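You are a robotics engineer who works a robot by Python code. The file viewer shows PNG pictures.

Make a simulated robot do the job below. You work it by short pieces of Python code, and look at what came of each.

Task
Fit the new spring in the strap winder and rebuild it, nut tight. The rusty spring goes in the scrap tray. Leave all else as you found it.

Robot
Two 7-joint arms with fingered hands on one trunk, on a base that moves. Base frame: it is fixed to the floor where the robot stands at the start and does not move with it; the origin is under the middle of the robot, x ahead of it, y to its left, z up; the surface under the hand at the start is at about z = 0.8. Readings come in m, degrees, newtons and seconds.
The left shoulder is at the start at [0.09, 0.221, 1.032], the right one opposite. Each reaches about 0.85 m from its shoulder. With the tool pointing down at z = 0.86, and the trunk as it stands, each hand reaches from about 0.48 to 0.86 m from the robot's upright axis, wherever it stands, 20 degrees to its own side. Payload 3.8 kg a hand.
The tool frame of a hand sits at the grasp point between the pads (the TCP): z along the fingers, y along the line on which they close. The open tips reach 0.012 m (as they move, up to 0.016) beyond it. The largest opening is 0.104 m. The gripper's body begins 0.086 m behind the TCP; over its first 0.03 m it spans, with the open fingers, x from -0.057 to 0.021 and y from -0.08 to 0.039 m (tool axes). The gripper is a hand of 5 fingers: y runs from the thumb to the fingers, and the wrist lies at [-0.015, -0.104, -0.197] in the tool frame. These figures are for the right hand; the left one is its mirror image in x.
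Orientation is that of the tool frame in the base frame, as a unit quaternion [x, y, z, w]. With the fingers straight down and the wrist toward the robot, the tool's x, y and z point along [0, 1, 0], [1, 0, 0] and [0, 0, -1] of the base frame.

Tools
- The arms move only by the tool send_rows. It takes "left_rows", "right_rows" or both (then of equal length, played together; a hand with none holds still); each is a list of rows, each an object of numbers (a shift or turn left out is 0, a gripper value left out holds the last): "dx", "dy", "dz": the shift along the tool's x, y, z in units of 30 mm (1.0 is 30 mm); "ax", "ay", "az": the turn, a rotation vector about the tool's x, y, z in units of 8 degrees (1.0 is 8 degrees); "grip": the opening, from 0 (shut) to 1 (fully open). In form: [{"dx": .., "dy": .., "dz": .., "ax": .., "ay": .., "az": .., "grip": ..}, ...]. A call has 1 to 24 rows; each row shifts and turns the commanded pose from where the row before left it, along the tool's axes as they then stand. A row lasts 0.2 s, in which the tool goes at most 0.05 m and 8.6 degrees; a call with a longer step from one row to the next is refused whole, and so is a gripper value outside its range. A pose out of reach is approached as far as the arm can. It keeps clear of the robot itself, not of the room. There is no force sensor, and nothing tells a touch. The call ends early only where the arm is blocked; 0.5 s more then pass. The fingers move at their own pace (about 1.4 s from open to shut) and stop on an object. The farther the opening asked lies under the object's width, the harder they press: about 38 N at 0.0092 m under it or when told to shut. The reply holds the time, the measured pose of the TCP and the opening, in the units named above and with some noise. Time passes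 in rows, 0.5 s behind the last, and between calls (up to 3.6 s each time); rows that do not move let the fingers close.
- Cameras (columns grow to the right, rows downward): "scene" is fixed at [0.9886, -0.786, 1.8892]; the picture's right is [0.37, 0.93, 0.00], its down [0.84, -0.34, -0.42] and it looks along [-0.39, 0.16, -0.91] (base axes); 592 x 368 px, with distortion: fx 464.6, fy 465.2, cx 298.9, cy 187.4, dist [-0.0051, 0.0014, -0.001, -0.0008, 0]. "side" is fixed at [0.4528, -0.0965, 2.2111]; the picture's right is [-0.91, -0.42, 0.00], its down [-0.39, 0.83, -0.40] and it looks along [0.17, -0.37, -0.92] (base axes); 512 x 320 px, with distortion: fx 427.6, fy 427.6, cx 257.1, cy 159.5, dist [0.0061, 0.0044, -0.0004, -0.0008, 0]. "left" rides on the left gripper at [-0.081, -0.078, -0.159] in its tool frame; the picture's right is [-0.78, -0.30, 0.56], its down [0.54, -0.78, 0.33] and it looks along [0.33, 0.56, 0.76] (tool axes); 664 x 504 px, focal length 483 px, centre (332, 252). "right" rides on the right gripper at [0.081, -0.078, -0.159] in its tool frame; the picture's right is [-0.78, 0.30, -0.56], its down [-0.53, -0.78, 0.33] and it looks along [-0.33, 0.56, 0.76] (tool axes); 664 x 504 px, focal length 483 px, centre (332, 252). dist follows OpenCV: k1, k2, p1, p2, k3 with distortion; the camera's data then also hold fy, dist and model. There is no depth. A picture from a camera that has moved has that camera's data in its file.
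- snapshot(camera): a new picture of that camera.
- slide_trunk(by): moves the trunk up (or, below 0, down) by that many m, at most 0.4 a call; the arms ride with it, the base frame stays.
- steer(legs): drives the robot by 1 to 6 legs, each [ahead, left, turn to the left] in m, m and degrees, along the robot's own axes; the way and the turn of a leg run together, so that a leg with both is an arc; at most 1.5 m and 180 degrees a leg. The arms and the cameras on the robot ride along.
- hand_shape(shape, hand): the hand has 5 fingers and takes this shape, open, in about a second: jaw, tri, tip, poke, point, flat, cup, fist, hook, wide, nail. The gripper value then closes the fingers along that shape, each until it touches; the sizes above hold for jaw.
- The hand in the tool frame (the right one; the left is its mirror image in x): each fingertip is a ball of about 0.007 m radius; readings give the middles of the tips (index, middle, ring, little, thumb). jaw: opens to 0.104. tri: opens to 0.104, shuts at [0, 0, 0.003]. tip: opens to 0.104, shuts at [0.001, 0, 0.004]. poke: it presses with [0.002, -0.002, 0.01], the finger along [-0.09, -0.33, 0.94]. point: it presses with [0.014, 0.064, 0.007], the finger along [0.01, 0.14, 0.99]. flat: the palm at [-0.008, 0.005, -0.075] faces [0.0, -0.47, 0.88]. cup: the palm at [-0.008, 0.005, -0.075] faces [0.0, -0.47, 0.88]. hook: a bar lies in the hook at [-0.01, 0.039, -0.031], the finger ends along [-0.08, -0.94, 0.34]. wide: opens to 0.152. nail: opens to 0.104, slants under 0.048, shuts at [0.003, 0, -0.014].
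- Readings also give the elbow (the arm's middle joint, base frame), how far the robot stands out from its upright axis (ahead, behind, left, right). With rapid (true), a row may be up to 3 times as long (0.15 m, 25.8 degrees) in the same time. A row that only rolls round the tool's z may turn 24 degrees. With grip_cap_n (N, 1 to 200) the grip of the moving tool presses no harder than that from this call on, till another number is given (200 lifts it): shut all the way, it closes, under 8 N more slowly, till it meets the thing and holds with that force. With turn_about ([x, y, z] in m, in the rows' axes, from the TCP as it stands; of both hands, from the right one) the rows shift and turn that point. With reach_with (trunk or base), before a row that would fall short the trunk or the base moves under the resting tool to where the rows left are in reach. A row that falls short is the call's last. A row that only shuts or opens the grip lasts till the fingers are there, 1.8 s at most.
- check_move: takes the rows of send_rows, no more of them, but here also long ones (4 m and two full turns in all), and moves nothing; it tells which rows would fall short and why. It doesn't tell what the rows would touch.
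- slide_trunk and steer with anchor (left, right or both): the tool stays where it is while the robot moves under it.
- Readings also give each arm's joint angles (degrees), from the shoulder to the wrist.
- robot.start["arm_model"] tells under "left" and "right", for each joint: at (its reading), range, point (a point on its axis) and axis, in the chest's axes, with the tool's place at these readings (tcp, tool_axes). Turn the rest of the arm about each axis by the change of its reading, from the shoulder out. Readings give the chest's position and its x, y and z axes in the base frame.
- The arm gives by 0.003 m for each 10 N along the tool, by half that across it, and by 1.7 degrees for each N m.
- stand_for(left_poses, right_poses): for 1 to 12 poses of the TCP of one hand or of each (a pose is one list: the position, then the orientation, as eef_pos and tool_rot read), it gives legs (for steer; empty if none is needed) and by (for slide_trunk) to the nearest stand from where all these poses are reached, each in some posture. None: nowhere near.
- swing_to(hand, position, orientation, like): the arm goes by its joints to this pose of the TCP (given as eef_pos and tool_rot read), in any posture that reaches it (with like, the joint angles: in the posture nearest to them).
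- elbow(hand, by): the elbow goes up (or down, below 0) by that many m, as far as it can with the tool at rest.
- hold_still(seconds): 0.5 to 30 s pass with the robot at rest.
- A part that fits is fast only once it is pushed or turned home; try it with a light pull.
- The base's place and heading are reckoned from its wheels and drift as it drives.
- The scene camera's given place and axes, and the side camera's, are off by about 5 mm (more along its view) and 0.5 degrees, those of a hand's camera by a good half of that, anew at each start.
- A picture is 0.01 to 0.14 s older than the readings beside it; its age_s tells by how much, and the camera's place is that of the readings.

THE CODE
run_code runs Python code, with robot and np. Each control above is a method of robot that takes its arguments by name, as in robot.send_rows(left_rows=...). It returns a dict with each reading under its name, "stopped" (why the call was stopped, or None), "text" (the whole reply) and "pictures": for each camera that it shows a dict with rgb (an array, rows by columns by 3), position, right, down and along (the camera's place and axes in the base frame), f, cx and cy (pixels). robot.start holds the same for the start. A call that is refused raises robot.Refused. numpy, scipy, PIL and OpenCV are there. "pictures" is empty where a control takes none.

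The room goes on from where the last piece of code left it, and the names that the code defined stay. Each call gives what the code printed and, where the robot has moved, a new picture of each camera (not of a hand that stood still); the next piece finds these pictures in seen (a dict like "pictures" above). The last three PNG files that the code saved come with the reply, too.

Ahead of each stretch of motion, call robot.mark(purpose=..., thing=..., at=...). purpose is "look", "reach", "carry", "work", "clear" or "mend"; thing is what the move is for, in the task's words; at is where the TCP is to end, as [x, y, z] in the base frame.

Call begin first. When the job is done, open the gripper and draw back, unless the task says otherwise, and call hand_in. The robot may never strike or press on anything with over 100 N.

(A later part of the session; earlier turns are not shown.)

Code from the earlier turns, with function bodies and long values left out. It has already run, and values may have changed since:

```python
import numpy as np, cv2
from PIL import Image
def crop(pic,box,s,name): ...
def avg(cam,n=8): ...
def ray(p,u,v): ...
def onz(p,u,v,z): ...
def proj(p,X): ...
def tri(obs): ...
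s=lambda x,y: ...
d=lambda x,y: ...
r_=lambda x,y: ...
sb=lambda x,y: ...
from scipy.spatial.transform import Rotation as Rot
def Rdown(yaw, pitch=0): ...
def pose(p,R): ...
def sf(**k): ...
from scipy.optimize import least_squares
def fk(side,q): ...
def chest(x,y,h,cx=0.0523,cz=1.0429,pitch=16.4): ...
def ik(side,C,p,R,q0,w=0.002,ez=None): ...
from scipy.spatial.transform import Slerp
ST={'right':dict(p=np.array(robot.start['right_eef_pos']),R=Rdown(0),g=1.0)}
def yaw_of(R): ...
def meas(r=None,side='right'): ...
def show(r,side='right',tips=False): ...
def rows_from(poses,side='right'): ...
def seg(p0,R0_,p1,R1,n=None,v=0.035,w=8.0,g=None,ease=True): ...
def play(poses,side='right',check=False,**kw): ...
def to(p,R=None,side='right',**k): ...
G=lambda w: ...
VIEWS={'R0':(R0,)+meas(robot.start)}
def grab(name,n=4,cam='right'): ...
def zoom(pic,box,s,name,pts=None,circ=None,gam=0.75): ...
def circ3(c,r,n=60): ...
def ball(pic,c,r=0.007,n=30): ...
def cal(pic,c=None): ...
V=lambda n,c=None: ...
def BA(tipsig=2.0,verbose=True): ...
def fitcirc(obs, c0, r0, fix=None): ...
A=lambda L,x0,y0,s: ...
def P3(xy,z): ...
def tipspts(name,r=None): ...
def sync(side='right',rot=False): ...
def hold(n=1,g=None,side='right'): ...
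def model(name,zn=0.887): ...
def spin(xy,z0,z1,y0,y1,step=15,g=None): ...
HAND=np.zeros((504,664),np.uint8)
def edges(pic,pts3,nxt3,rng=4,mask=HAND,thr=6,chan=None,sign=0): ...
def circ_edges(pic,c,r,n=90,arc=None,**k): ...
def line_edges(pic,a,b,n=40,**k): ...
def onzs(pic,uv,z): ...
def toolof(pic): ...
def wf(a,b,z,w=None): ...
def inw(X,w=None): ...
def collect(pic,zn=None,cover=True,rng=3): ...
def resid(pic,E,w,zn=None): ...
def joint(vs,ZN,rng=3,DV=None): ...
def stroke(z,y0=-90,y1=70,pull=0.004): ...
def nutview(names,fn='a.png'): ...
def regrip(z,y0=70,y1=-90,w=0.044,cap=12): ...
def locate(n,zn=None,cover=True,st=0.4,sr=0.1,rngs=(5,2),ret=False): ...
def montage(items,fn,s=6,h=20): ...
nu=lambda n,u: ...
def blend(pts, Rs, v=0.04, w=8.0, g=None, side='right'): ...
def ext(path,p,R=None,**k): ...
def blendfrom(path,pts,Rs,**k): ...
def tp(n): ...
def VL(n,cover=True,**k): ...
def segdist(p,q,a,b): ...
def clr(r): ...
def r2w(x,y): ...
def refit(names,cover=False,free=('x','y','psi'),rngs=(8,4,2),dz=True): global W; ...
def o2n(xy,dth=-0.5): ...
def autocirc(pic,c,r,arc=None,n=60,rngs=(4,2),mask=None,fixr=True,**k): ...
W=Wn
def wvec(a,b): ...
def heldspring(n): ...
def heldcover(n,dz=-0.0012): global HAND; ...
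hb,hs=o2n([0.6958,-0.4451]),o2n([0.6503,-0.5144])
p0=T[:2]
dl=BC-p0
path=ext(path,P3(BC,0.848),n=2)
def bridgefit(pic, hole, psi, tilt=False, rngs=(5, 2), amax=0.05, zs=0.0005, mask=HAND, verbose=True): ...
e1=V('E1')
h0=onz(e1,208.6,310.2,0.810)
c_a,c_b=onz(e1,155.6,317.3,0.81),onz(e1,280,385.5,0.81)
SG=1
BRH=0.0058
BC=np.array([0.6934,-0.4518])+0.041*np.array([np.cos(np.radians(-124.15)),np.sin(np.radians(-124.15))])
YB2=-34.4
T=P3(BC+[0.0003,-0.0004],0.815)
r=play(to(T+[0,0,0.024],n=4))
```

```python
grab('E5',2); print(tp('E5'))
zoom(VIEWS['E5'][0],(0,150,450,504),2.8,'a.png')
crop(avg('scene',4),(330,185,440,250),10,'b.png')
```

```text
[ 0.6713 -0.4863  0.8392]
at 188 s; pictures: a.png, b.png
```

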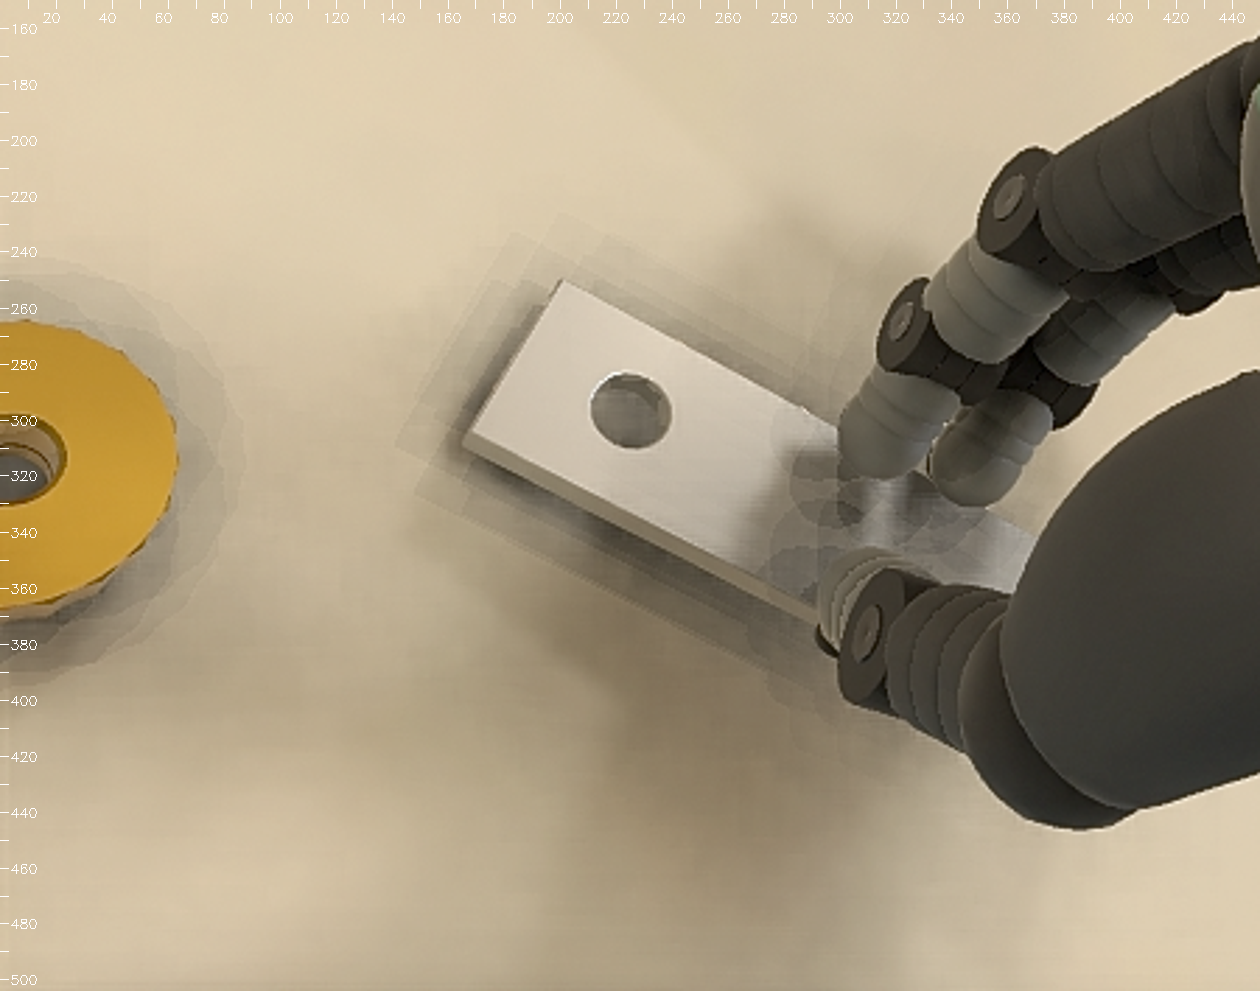

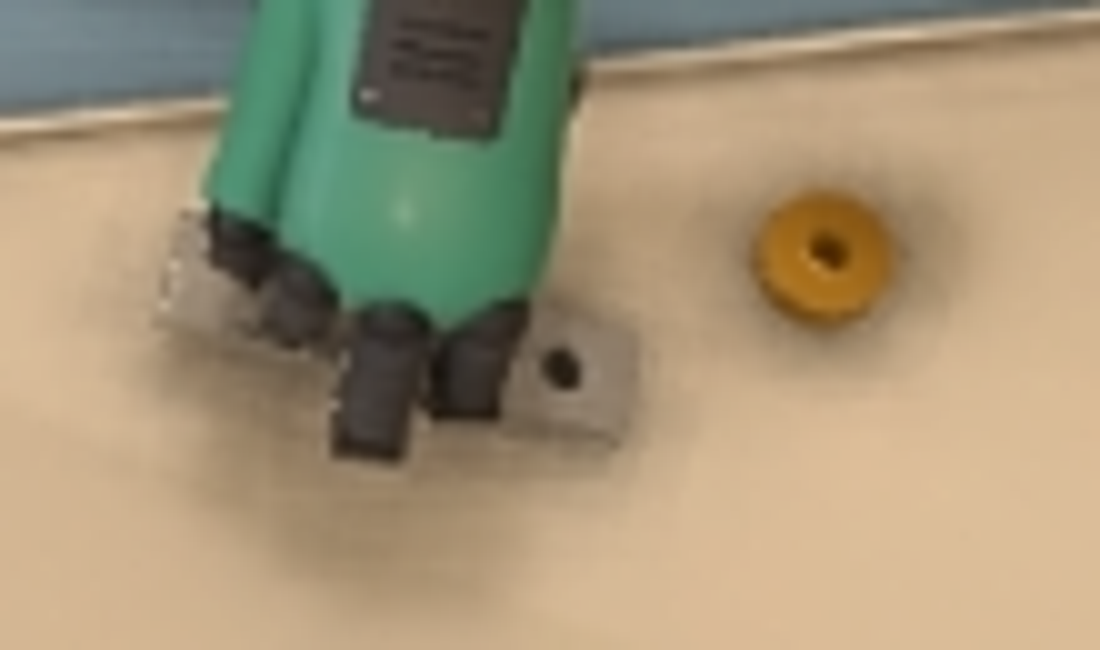

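```python
robot.mark(purpose='mend',thing='bridge',at=[float(BC[0]),float(BC[1]),0.817])
r=robot.hold_still(seconds=0.5); show(r,tips=True); grab('E6',2)
zoom(VIEWS['E6'][0],(0,150,450,504),2.8,'a.png')
```

```text
t 188.2 stop None p [ 0.6715 -0.4853  0.8388] yaw -34.1 z-axis [ 0.0027 -0.0008 -1.    ] w 0.0162
   err mm [ 0.8  0.8 -0.2] rot [-0.05 -0.15  0.35] q [-47.4, 122.0, 50.5, 76.4, 75.4, -54.5, 59.6] elb [0.2559, -0.4758, 1.1]
   tips [[0.0085, 0.0106, 0.0016], [-0.0083, 0.0147, 0.0039], [-0.0245, -0.0051, -0.0651], [-0.0368, -0.0048, -0.069], [0.0005, -0.0142, 0.0027]]
at 188 s; pictures: scene, side, a.png
```

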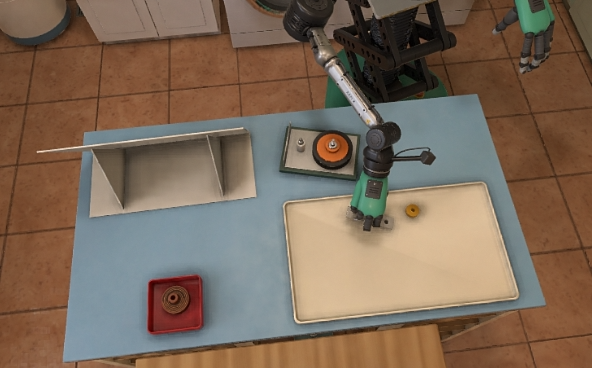

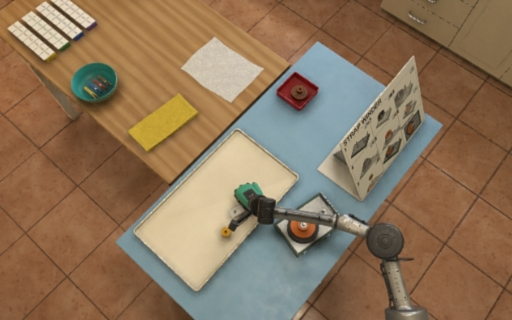

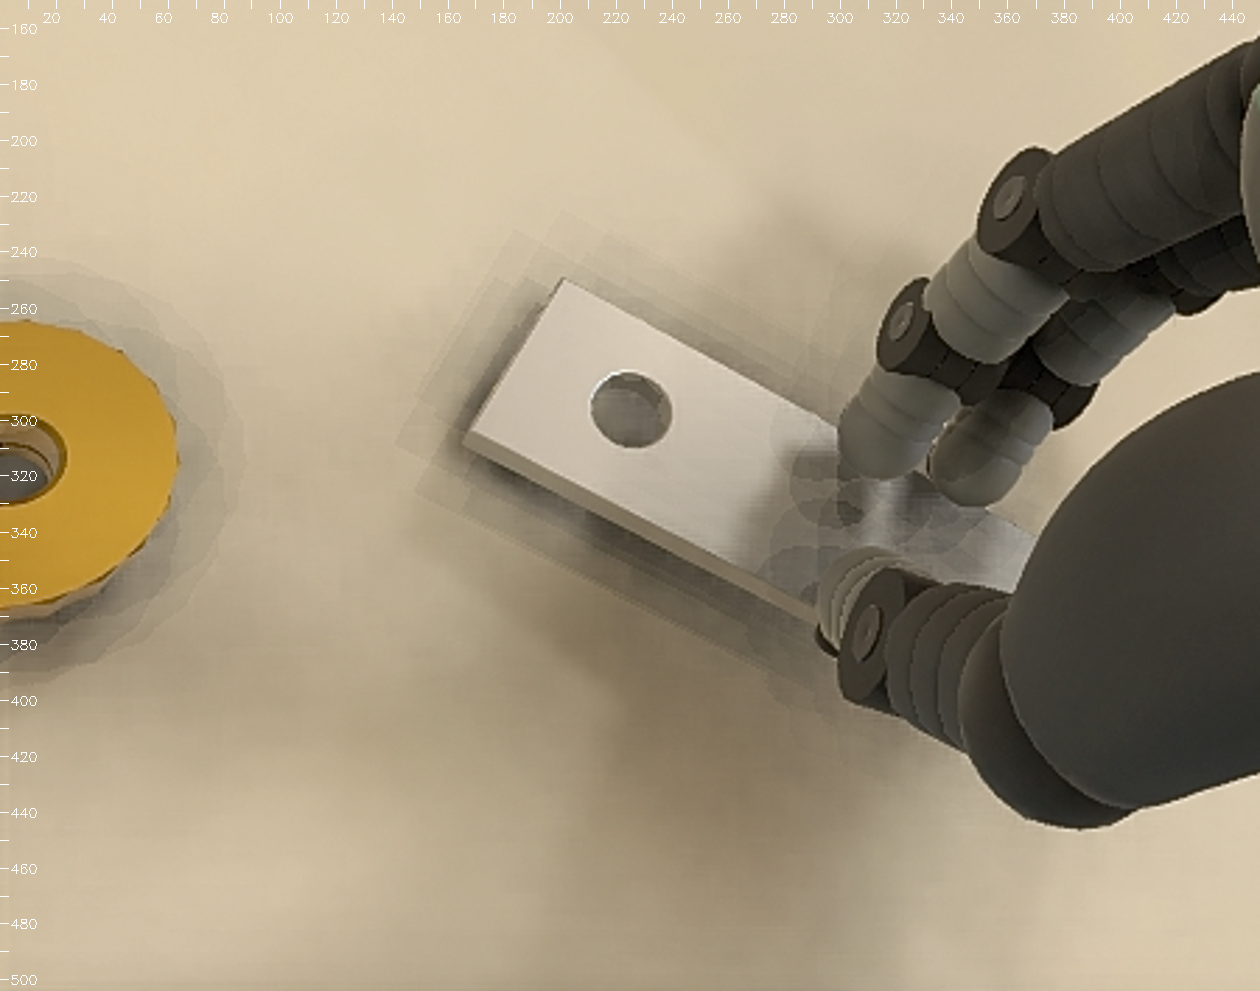

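```python
e6=V('E6')
# pose from its corners, hole and edge points
def solveplate(pic,pts,lines,x0):
    def fr(x): return x[:3],(Rot.from_euler('z',x[3],degrees=True)*Rot.from_euler('y',x[4],degrees=True)*Rot.from_euler('x',x[5],degrees=True)).as_matrix()
    def f(x):
        c,R=fr(x); e=[(proj(pic,c+R@np.array(q))[0]-uv) for q,uv in pts]
        for b,z,uv in lines:
            a_,b_=proj(pic,np.array([c+R@[0,b,z],c+R@[0.06,b,z]])); t=(b_-a_)/np.linalg.norm(b_-a_); e.append([t[0]*(uv[1]-a_[1])-t[1]*(uv[0]-a_[0])])
        return np.concatenate(e)
    r=least_squares(f,x0,x_scale=[.001]*3+[1]*3); return r.x,np.round(r.fun,1)
print(solveplate(e6,[((0,0,0),(225.3,296.2)),((-0.018,0.014,0),(201,249.3)),((-0.018,-0.014,0),(167,303.7)),((-0.018,-0.014,-0.005),(165.2,309.5))],[(0.014,0,(299,302.5)),(0.014,0,(369,341)),(-0.014,0,(291,366.5)),(-0.014,-0.005,(291,372.5))],[0.694,-0.452,0.825,-124,0,-10]))
```

```text
(array([   0.6934,   -0.4533,    0.8208, -125.5191,   -9.4314,   -3.824 ]), array([ 0.1,  0.5, -0.3,  0.1,  0.4,  0.1, -0.2, -0.7, -0.1,  0.4, -0.2, -0.1]))
at 188 s; pictures: none, as the robot has not moved
```

```python
T=ST['right']['p']; R_=ST['right']['R']
path=to(P3(T,0.821),n=4)+[(P3(T,0.821),R_,G(0.04))]+seg(P3(T,0.821),R_,P3(T,0.834),R_,n=1)
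r=play(path); grab('E7',1)
r=robot.hand_shape(shape='nail',hand='right'); show(r,tips=True)
r=play(hold(1,G(0.039))); print(r['right_fingertips']); grab('E8',2); print(tp('E8'))
zoom(VIEWS['E8'][0],(120,180,440,480),3.6,'a.png',tipspts('E8'))
```

```text
t 190.5 stop None p [ 0.6715 -0.486   0.8346] yaw -34.1 z-axis [ 0.0027 -0.0008 -1.    ] w 0.0401
   err mm [0.8 0.1 0.6] rot [-0.05 -0.15  0.35] q [-47.8, 122.3, 50.0, 76.0, 75.4, -53.7, 60.0] elb [0.2522, -0.4771, 1.0981]
t 191.4 stop None p [ 0.6717 -0.4858  0.8341] yaw -34.1 z-axis [ 0.0027 -0.0008 -1.    ] w 0.091
   err mm [1.  0.3 0.1] rot [-0.05 -0.15  0.35] q [-47.9, 122.3, 50.0, 76.0, 75.4, -53.7, 59.9] elb [0.2522, -0.4771, 1.0981]
   tips [[-0.0003, 0.0585, 0.0013], [-0.0092, -0.0035, -0.0438], [-0.0253, -0.0071, -0.0558], [-0.0354, -0.0078, -0.0623], [0.0, -0.0578, 0.0016]]
t 193.2 stop None p [ 0.6717 -0.4859  0.8341] yaw -34.1 z-axis [ 0.0027 -0.0008 -1.    ] w 0.0397
   err mm [1.  0.2 0.1] rot [-0.05 -0.15  0.35] q [-47.9, 122.3, 50.0, 76.0, 75.4, -53.7, 59.9] elb [0.2522, -0.4771, 1.0981]
[[0.0022, 0.0249, -0.0148], [-0.0082, -0.0042, -0.0479], [-0.0251, -0.0066, -0.0552], [-0.0378, -0.0078, -0.0623], [0.002, -0.0285, -0.0152]]
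[ 0.6709 -0.486   0.8326]
at 193 s; pictures: scene, right, side, a.png
```

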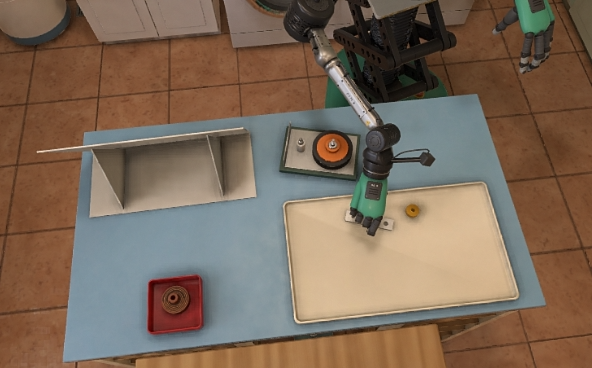

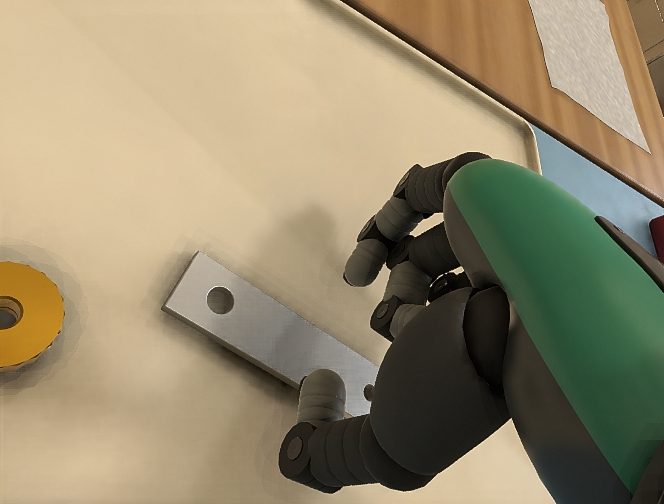

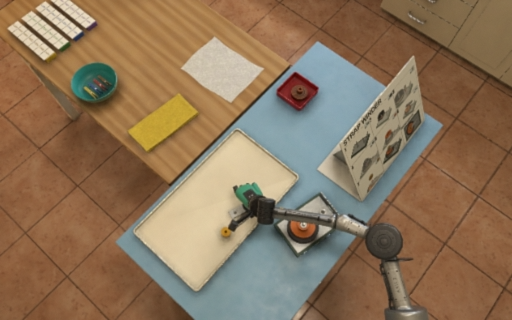

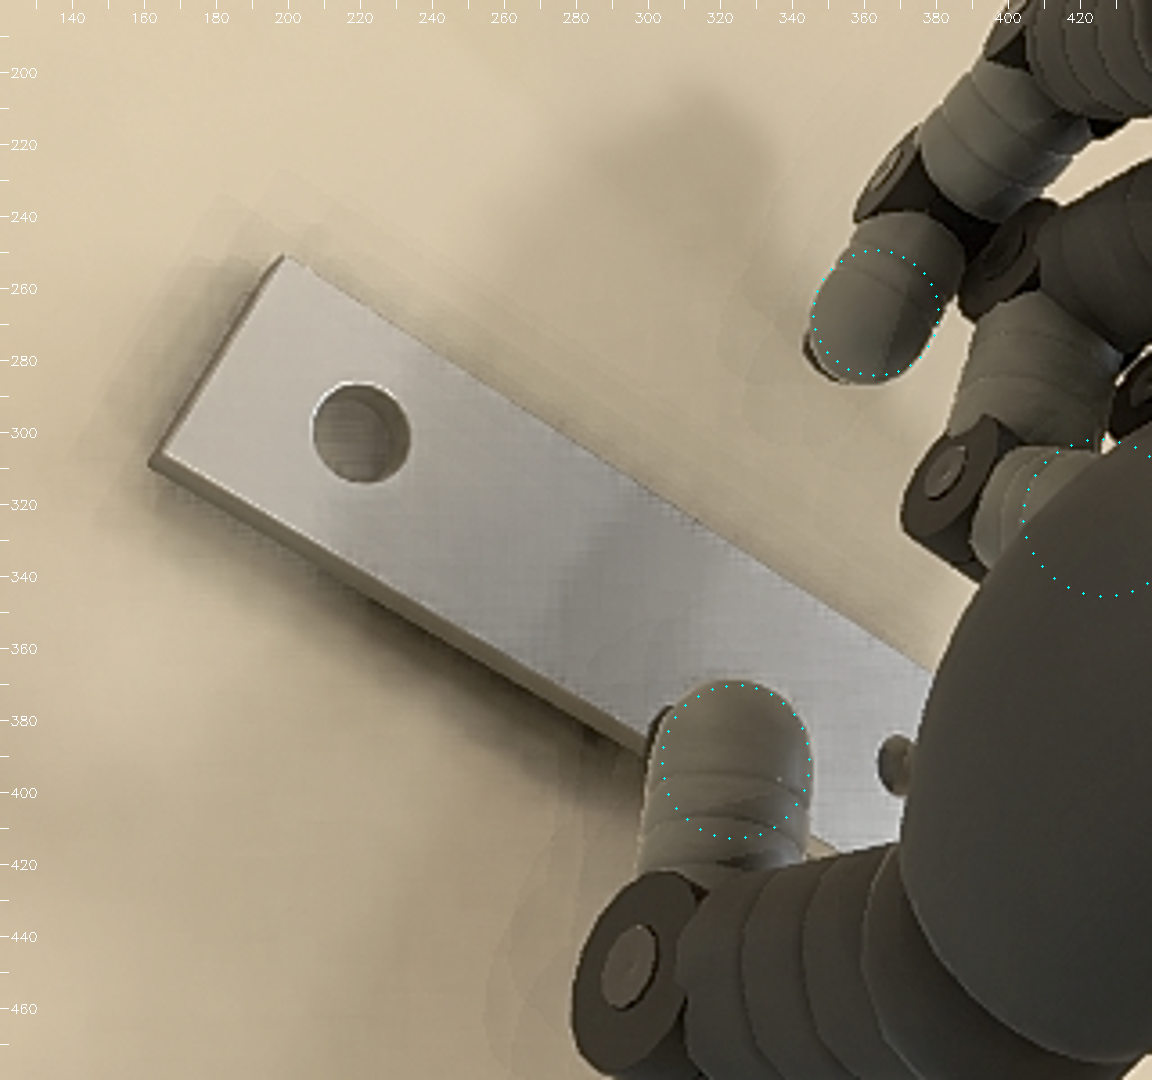

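```python
e8=V('E8'); x,uv=bridgefit(e8,onz(e8,220.3,300,0.81),-125.5,zs=1e-5,amax=0.04,rngs=(4,2),mask=None)
print('small hole',onz(e8,370,392.5,0.81))
psi=x[3]; cm=x[:2]+0.0417*np.array([np.cos(np.radians(psi)),np.sin(np.radians(psi))]); YB2=psi+90-0.3
Rn=Rdown(YB2); T=P3(cm,0.797)-Rn@np.array([0.0022,-0.0016,0]); T[:2]-=[0.0004,0.0002]; print(T)
path=to(P3(T,0.812),Rn,n=2); path=ext(path,P3(T,0.7975),n=3)
r=play(path); print(r['right_fingertips']); grab('E9',2); print(tp('E9'))
zoom(VIEWS['E9'][0],(160,180,440,460),4,'a.png',tipspts('E9'))
```

```text
bridge [   0.6925   -0.4526    0.81   -125.5945    0.       -0.    ] rms 0.54 {'h': 40, 'p': 40, 'm': 40, 'e': 16}
small hole [ 0.6446 -0.5192  0.81  ]
[ 0.6678 -0.4894  0.797 ]
t 194.6 stop None p [ 0.6674 -0.4897  0.7972] yaw -35.8 z-axis [ 0.0045  0.     -1.    ] w 0.0396
   err mm [-0.4 -0.3 -0.3] rot [ 0.   -0.26  0.05] q [-51.0, 122.5, 48.2, 76.1, 72.8, -50.6, 65.0] elb [0.2591, -0.4759, 1.0872]
[[0.0021, 0.0258, -0.0143], [-0.0093, -0.004, -0.0464], [-0.0247, -0.007, -0.0547], [-0.0342, -0.0078, -0.0609], [0.002, -0.0285, -0.0152]]
[ 0.6666 -0.4906  0.7981]
at 195 s; pictures: scene, right, side, a.png
```

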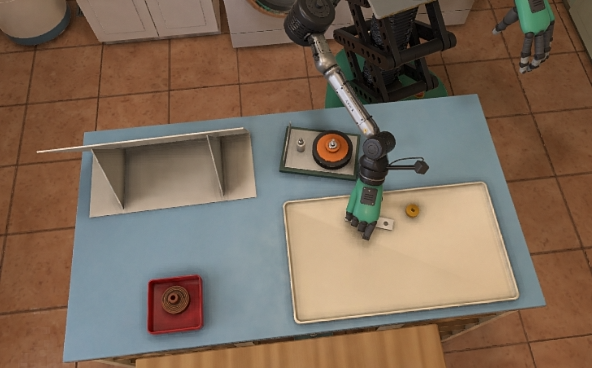

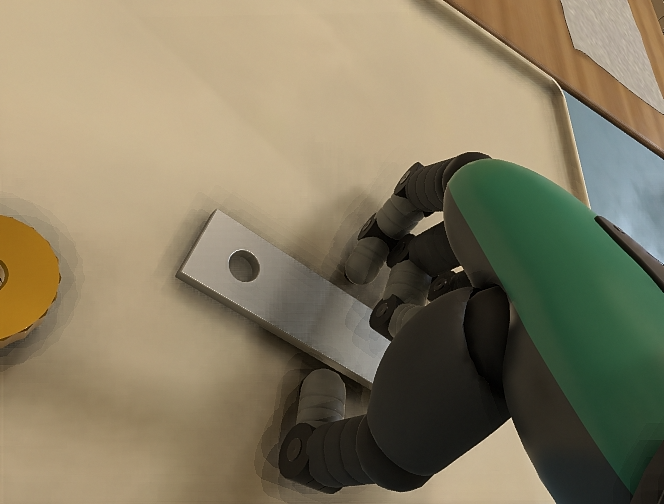

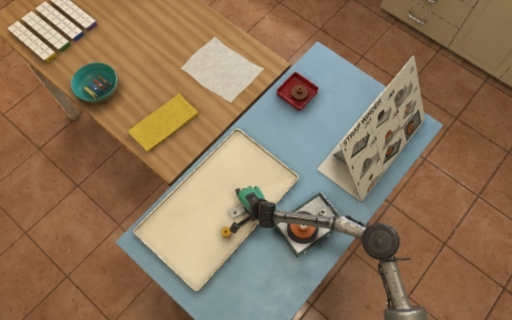

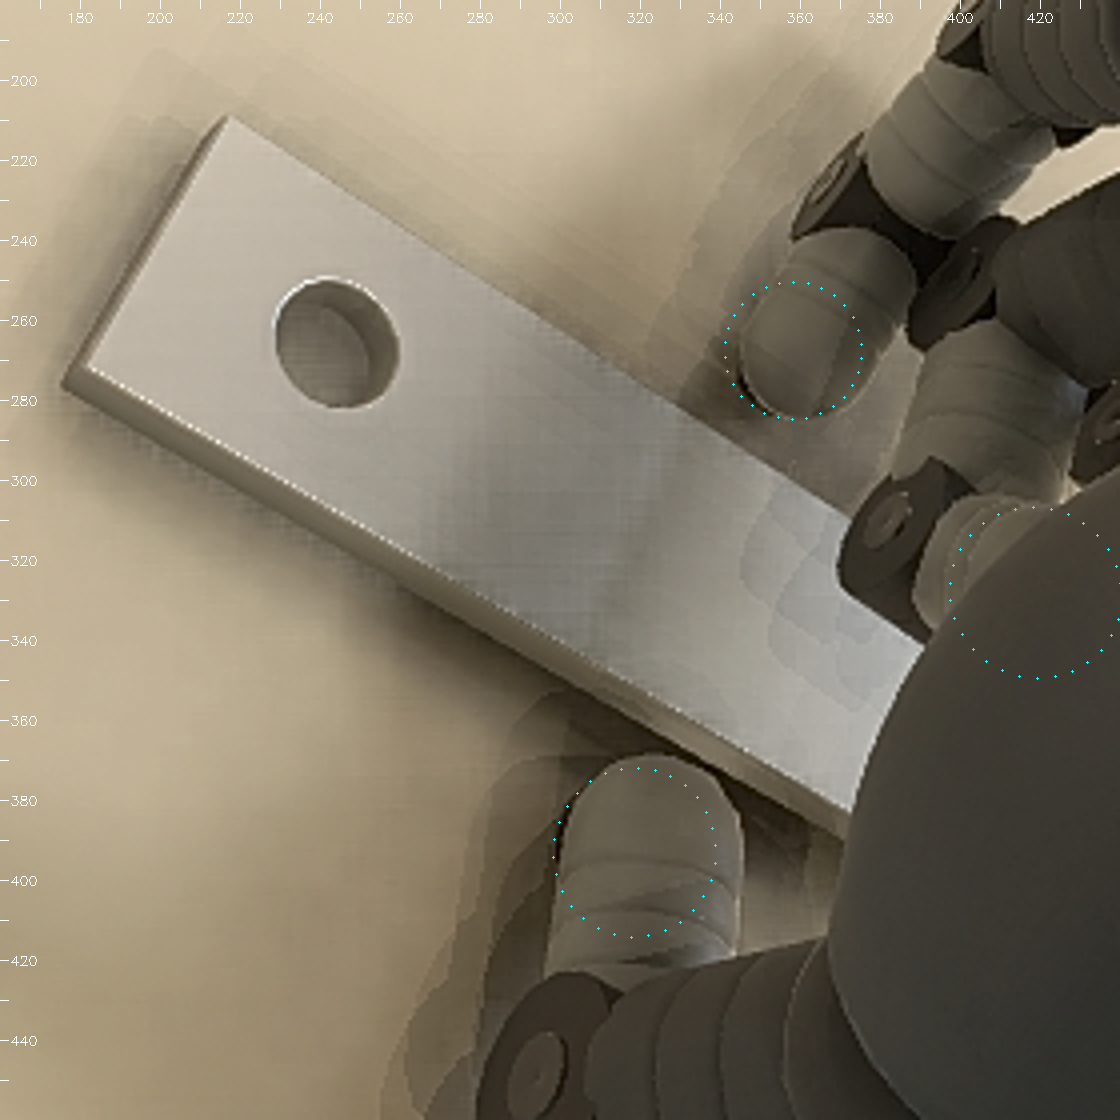

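```python
T=ST['right']['p']+[0.0005,0.0003,-0.0008]
r=play([(T,Rn,None),(T,Rn,0.0),(T,Rn,None),(T,Rn,None),(T,Rn,None)],grip_cap_n=5); print(r['right_fingertips']); grab('E10',2); print(tp('E10'))
zoom(VIEWS['E10'][0],(160,180,440,460),4,'a.png')
```

```text
t 196.7 stop None p [ 0.6689 -0.4892  0.7985] yaw -35.8 z-axis [ 0.0063  0.001  -1.    ] w 0.0241
   err mm [ 0.6 -0.1  1.8] rot [ 0.05 -0.36  0.05] q [-51.0, 122.6, 48.2, 76.2, 72.8, -50.6, 65.2] elb [0.2619, -0.4775, 1.0876]
[[0.0028, 0.0189, -0.0145], [-0.0085, -0.0039, -0.0541], [-0.0257, -0.0072, -0.0623], [-0.036, -0.0088, -0.0678], [0.0017, -0.0189, -0.0149]]
[ 0.6676 -0.4903  0.7974]
at 197 s; pictures: scene, right, side, a.png
```

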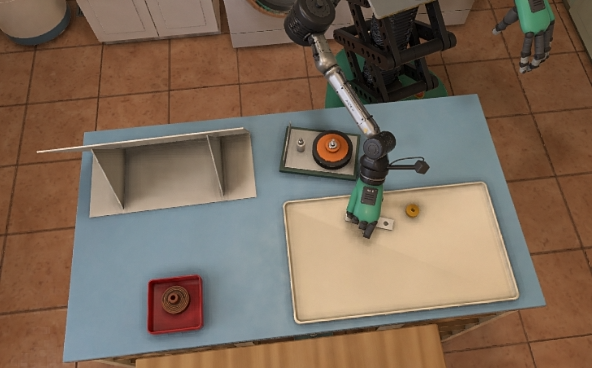

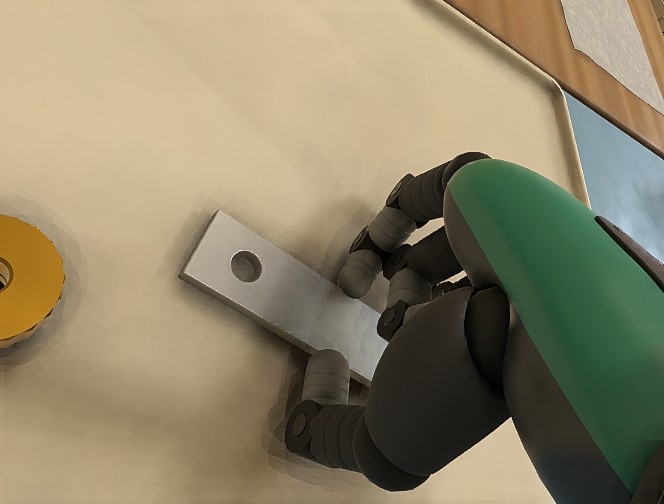

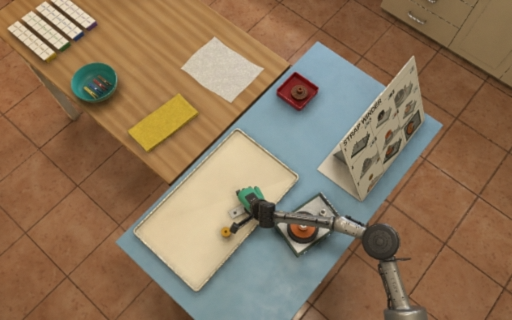

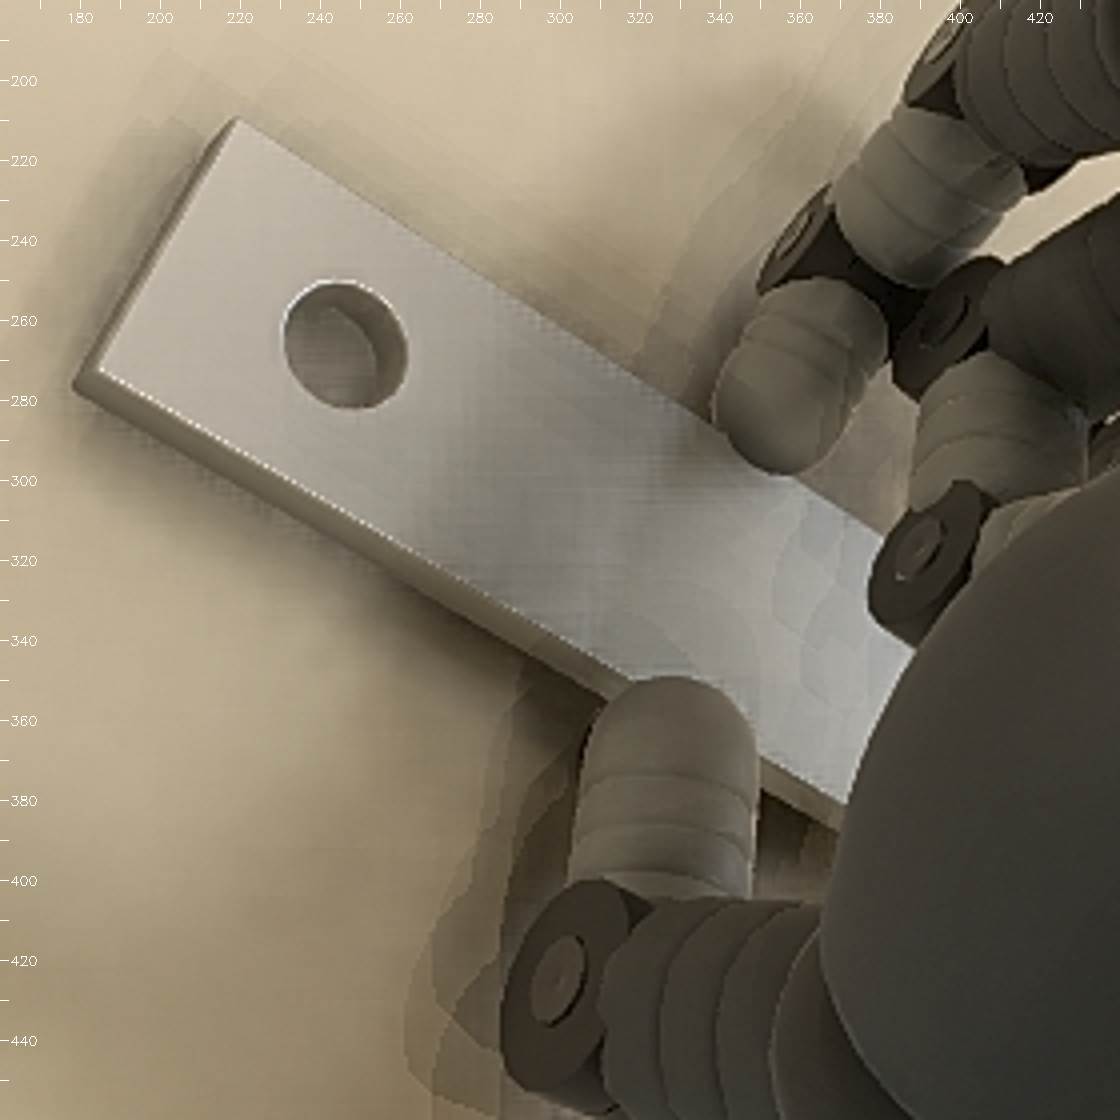

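```python
robot.mark(purpose='carry',thing='bridge',at=[float(x) for x in wf(0.041,0,0.857)])
r=play(to(T+[0,0,0.024],n=3)); print(r['right_fingertips']); grab('E11',2); print(tp('E11'))
Image.fromarray(np.hstack([zoom(VIEWS[n][0],(160,190,410,420),3.2,None) for n in('E10','E11')])).save('a.png')
```

```text
t 197.8 stop None p [ 0.6675 -0.4882  0.819 ] yaw -35.8 z-axis [ 0.0018  0.0009 -1.    ] w 0.0226
   err mm [-0.8  0.9 -1.7] rot [ 0.05 -0.1   0.05] q [-50.3, 121.6, 51.2, 76.6, 72.9, -53.8, 63.0] elb [0.2535, -0.4788, 1.0919]
[[0.0021, 0.0181, -0.0135], [-0.0097, -0.003, -0.0571], [-0.0249, -0.0054, -0.0643], [-0.037, -0.0063, -0.0702], [0.0017, -0.0189, -0.0149]]
[ 0.6678 -0.488   0.8194]
at 198 s; pictures: scene, right, side, a.png
```

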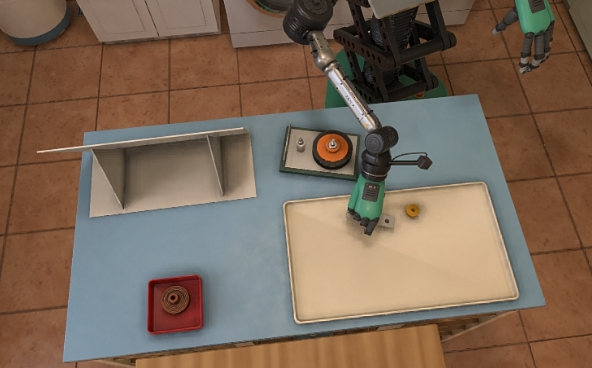

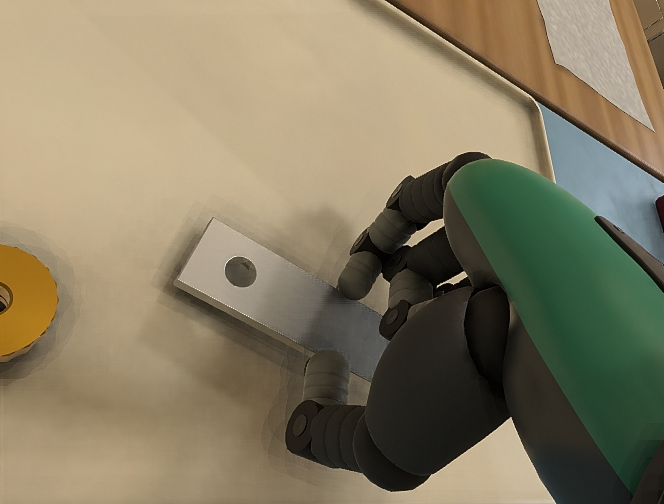

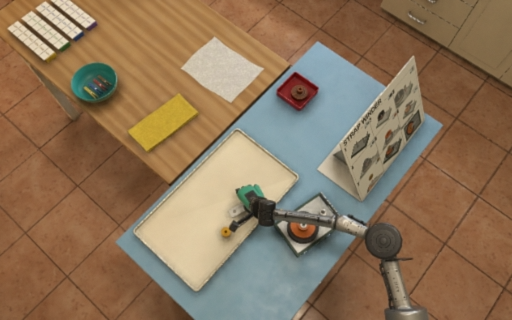

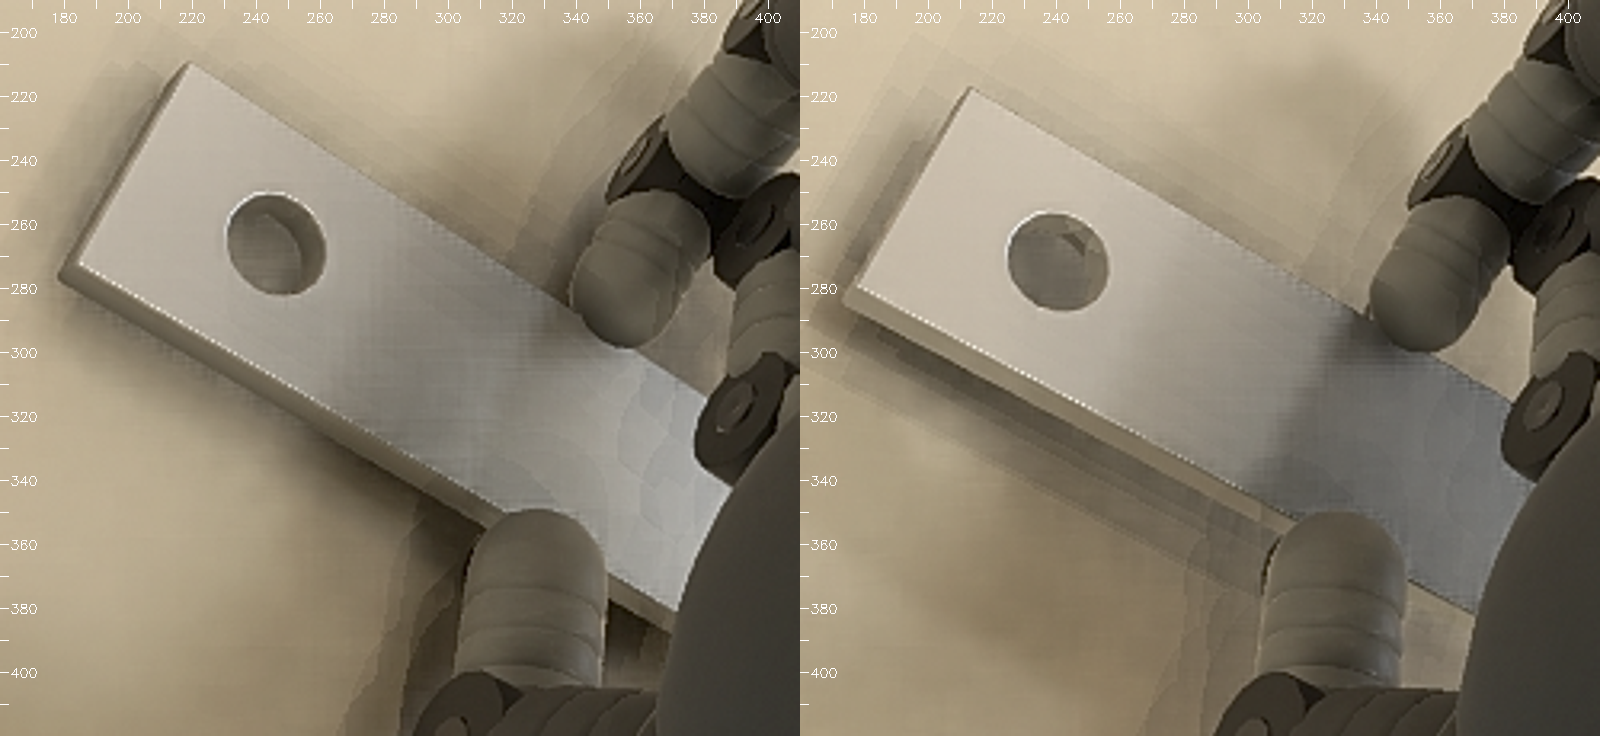

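```python
def RB(x): return (Rot.from_euler('z',x[3],degrees=True)*Rot.from_euler('y',x[4],degrees=True)*Rot.from_euler('x',x[5],degrees=True)).as_matrix()
e11=V('E11')
x,res=solveplate(e11,[((0,0,0),(240.6,271.7)),((-0.018,0.014,0),(213.3,217.0)),((-0.018,-0.014,0),(177.3,279.7)),((-0.018,-0.014,-0.005),(173,285))],[(0.014,0,(336,289)),(0.014,0,(381.5,315.5)),(-0.014,0,(313,351)),(-0.014,0,(371,381)),(-0.014,-0.005,(310,357))],[0.692,-0.452,0.825,-125,-8,0]); print(x,res)
HN=np.zeros_like(HAND); cv2.fillPoly(HN,[np.array([(333,290),(340,230),(400,150),(664,150),(664,504),(280,504),(280,400),(300,360),(315,344),(345,346),(355,368),(370,375),(384,340),(373,322),(380,300),(366,304),(346,304)])],1)
def bridgefit2(pic,x,rngs=(3,2),prior=None,mask=None,verbose=True):
    x=np.array(x,float); x0=x.copy(); mask=HN if mask is None else mask
    t=np.linspace(0,2*np.pi,40,endpoint=False); L=lambda a,b,n:(np.array(a)+np.outer(np.linspace(0.04,0.96,n),np.array(b)-np.array(a)))
    for rng in rngs:
        c,R=x[:3],RB(x); T_=lambda q:c+q@R.T; E={}
        E['h']=edges(pic,T_(np.stack([np.cos(t),np.sin(t),0*t],1)*BRH),T_(np.stack([np.cos(t+.01),np.sin(t+.01),0*t],1)*BRH),rng=rng,mask=mask,thr=10)
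        for k,a,b,n in(('p',(-0.018,0.014,0),(0.07,0.014,0),60),('m',(-0.018,-0.014,0),(0.07,-0.014,0),60),('e',(-0.018,-0.014,0),(-0.018,0.014,0),24)):
            q=L(a,b,n); E[k]=edges(pic,T_(q),T_(q+(np.array(b)-a)*0.002),rng=rng,mask=mask,thr=6,**({} if k=='p' else dict(chan=np.ones(3)/1.7,sign={'m':1,'e':-1}[k])))
        def f(x):
            c,R=x[:3],RB(x); e=[]
            for k,uv in E.items():
                if not len(uv): continue
                d_=pic['along']+np.outer((uv[:,0]-pic['cx'])/pic['f'],pic['right'])+np.outer((uv[:,1]-pic['cy'])/pic['f'],pic['down'])
                X=pic['position']+d_*(((c-pic['position'])@R[:,2])/(d_@R[:,2]))[:,None]; q=(X-c)@R
                e.append({'h':np.hypot(q[:,0],q[:,1])-BRH,'p':q[:,1]-BW,'m':q[:,1]+BW,'e':q[:,0]+BE}[k]/0.0002)
            r_=np.concatenate(e); return np.concatenate([np.sign(r_)*np.sqrt(np.log1p(2*r_**2)/2)]+([prior(x)] if prior else []))
        r=least_squares(f,x,x_scale=[.001,.001,.001,.5,.5,.5]); x=r.x
    sd=np.sqrt(np.diag(np.linalg.pinv(r.jac.T@r.jac)))
    if verbose: print('bridge',x,'sd',sd,'rms',round(float(np.sqrt(np.mean(r.fun**2))),2),{k:len(v) for k,v in E.items()})
    return x,np.vstack(list(E.values()))
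BW=0.014;BE=0.018
# check on the picture where it lay flat
e10=V('E10'); xf,_=bridgefit2(e10,[*onz(e10,246.3,266,0.81),-125.6,0,0])
x2,uv=bridgefit2(e11,x)
for n,xx in(('E10',xf),('E11',x2)):
    p,R=toolof(VIEWS[n][0]); print(n,'grip point in tool',R.T@(xx[:3]+RB(xx)@[0.041,0,0]-p))
zoom(VIEWS['E11'][0],(160,190,410,420),4,'a.png',uv)
```

```text
[   0.693    -0.4508    0.828  -125.3298   -4.4248   -1.5126] [ 0.6  0.4 -0.9  0.1 -0.1 -0.2  0.4 -0.3  0.1  0.2 -0.2 -0.7  0.8]
bridge [   0.6939   -0.454     0.809  -125.6871   -0.1708   -0.9035] sd [0.0002 0.0003 0.0006 0.2772 0.4893 0.4169] rms 0.35 {'h': 40, 'p': 39, 'm': 36, 'e': 24}
bridge [   0.6937   -0.4521    0.8253 -125.8503   -5.7073    0.4711] sd [0.0002 0.0002 0.0006 0.2755 0.5163 0.4541] rms 0.4 {'h': 40, 'p': 40, 'm': 37, 'e': 24}
E10 grip point in tool [ 0.0038  0.0002 -0.0117]
E11 grip point in tool [ 0.0035  0.0001 -0.0099]
at 198 s; pictures: a.png
```

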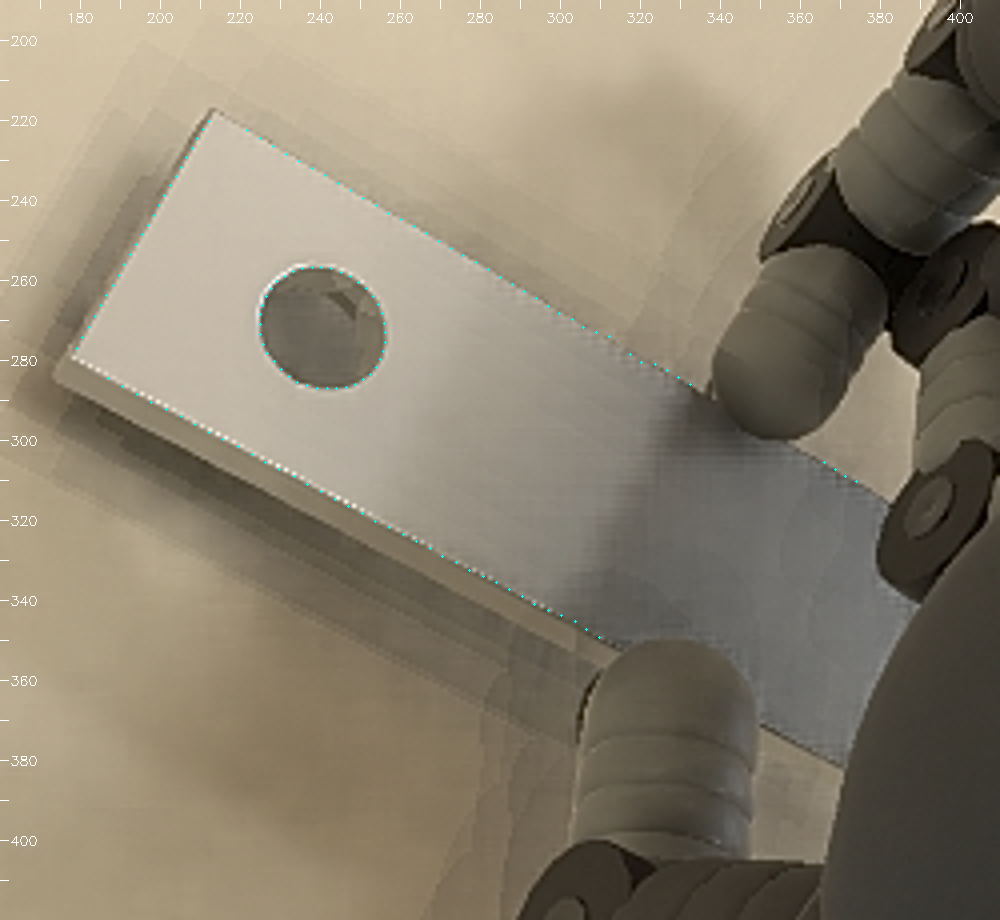

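```python
def inhand(n,x):
    p,R=toolof(VIEWS[n][0]); return R.T@(x[:3]-p),R.T@RB(x)
def tool_for(ih,xb):
    Rt=RB(xb)@ih[1].T; return np.array(xb[:3])-Rt@ih[0],Rt
IH=inhand('E11',x2)
Es=refit(['D7'],cover=False,rngs=(3,2)); 
W['x']=(W['x']+0.4659)/2; W['y']=(W['y']-0.4951)/2; W['psi']=(W['psi']-120.6)/2; print(W)
pt,Rt=tool_for(IH,np.array([W['x'],W['y'],0.900,W['psi'],0,0])); print(pt,Rt[:,2],yaw_of(Rt))
p0=ST['right']['p']; dl=pt[:2]-p0[:2]; sl=Slerp([0,1],Rot.from_matrix([ST['right']['R'],Rt])); Ri=lambda t:sl(t).as_matrix()
path=blend([P3(p0,0.845),P3(p0[:2]+dl*0.15,0.88),P3(p0[:2]+dl*0.45,0.905),P3(p0[:2]+dl*0.9,0.907),P3(pt,0.902)],[Ri(0.05),Ri(0.25),Ri(0.6),Ri(1),Ri(1)],v=0.022)
path=ext(path,pt,n=3); print(len(path))
rr=play(path,check=True)
if 'every row' in rr['text']:
    r=play(path); print(r['right_fingertips']); grab('E12',3); print(toolof(VIEWS['E12'][0]))
    zoom(VIEWS['E12'][0],(100,180,420,460),3.6,'a.png')
```

```text
{'x': 0.4654, 'y': -0.4951, 'psi': -120.5895, 'zp': 0.8183} rms 0.5800993138182254
{'x': np.float64(0.46563099603207736), 'y': np.float64(-0.49509914416099354), 'psi': np.float64(-120.59475270918922), 'zp': np.float64(0.8182580225208123), 'a0': np.float64(-0.06187518575703853), 'b0': np.float64(-0.05799305541251134), 'b1': np.float64(0.05791182180363677), 'zc': np.float64(0.8485768338277833), 'rc': np.float64(0.04023699487889106), 'zd': np.float64(0.8445434807393987), 'rd': np.float64(0.052145399473369304), 'rn': np.float64(0.016154559778151206)}
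[ 0.4434 -0.5325  0.8898] [ 0.0467  0.0902 -0.9948] -30.57471235022468
17
every row is in reach
right fingertips at the last pose, as now bent (base frame): [[0.459, -0.541, 0.902], [0.433, -0.543, 0.945], [0.422, -0.556, 0.95], [0.416, -0.567, 0.955], [0.426, -0.521, 0.904]]
t 201.5 stop None p [ 0.4426 -0.5322  0.8876] yaw -30.8 z-axis [ 0.0454  0.09   -0.9949] w 0.0226
   err mm [-0.8  0.3 -2.2] rot [ 0.    0.1  -0.27] q [-25.3, 64.9, 62.1, 119.0, 63.5, -81.7, 37.3] elb [0.0345, -0.5201, 0.9539]
[[0.0021, 0.0181, -0.0135], [-0.0097, -0.003, -0.0571], [-0.0249, -0.0054, -0.0643], [-0.037, -0.0063, -0.0702], [0.0017, -0.0189, -0.0149]]
(array([ 0.4431, -0.5323,  0.8867]), array([[ 0.5083,  0.8601,  0.0443],
       [ 0.8554, -0.5101,  0.0895],
       [ 0.0995, -0.0076, -0.995 ]]))
at 201 s; pictures: scene, right, side, a.png
```

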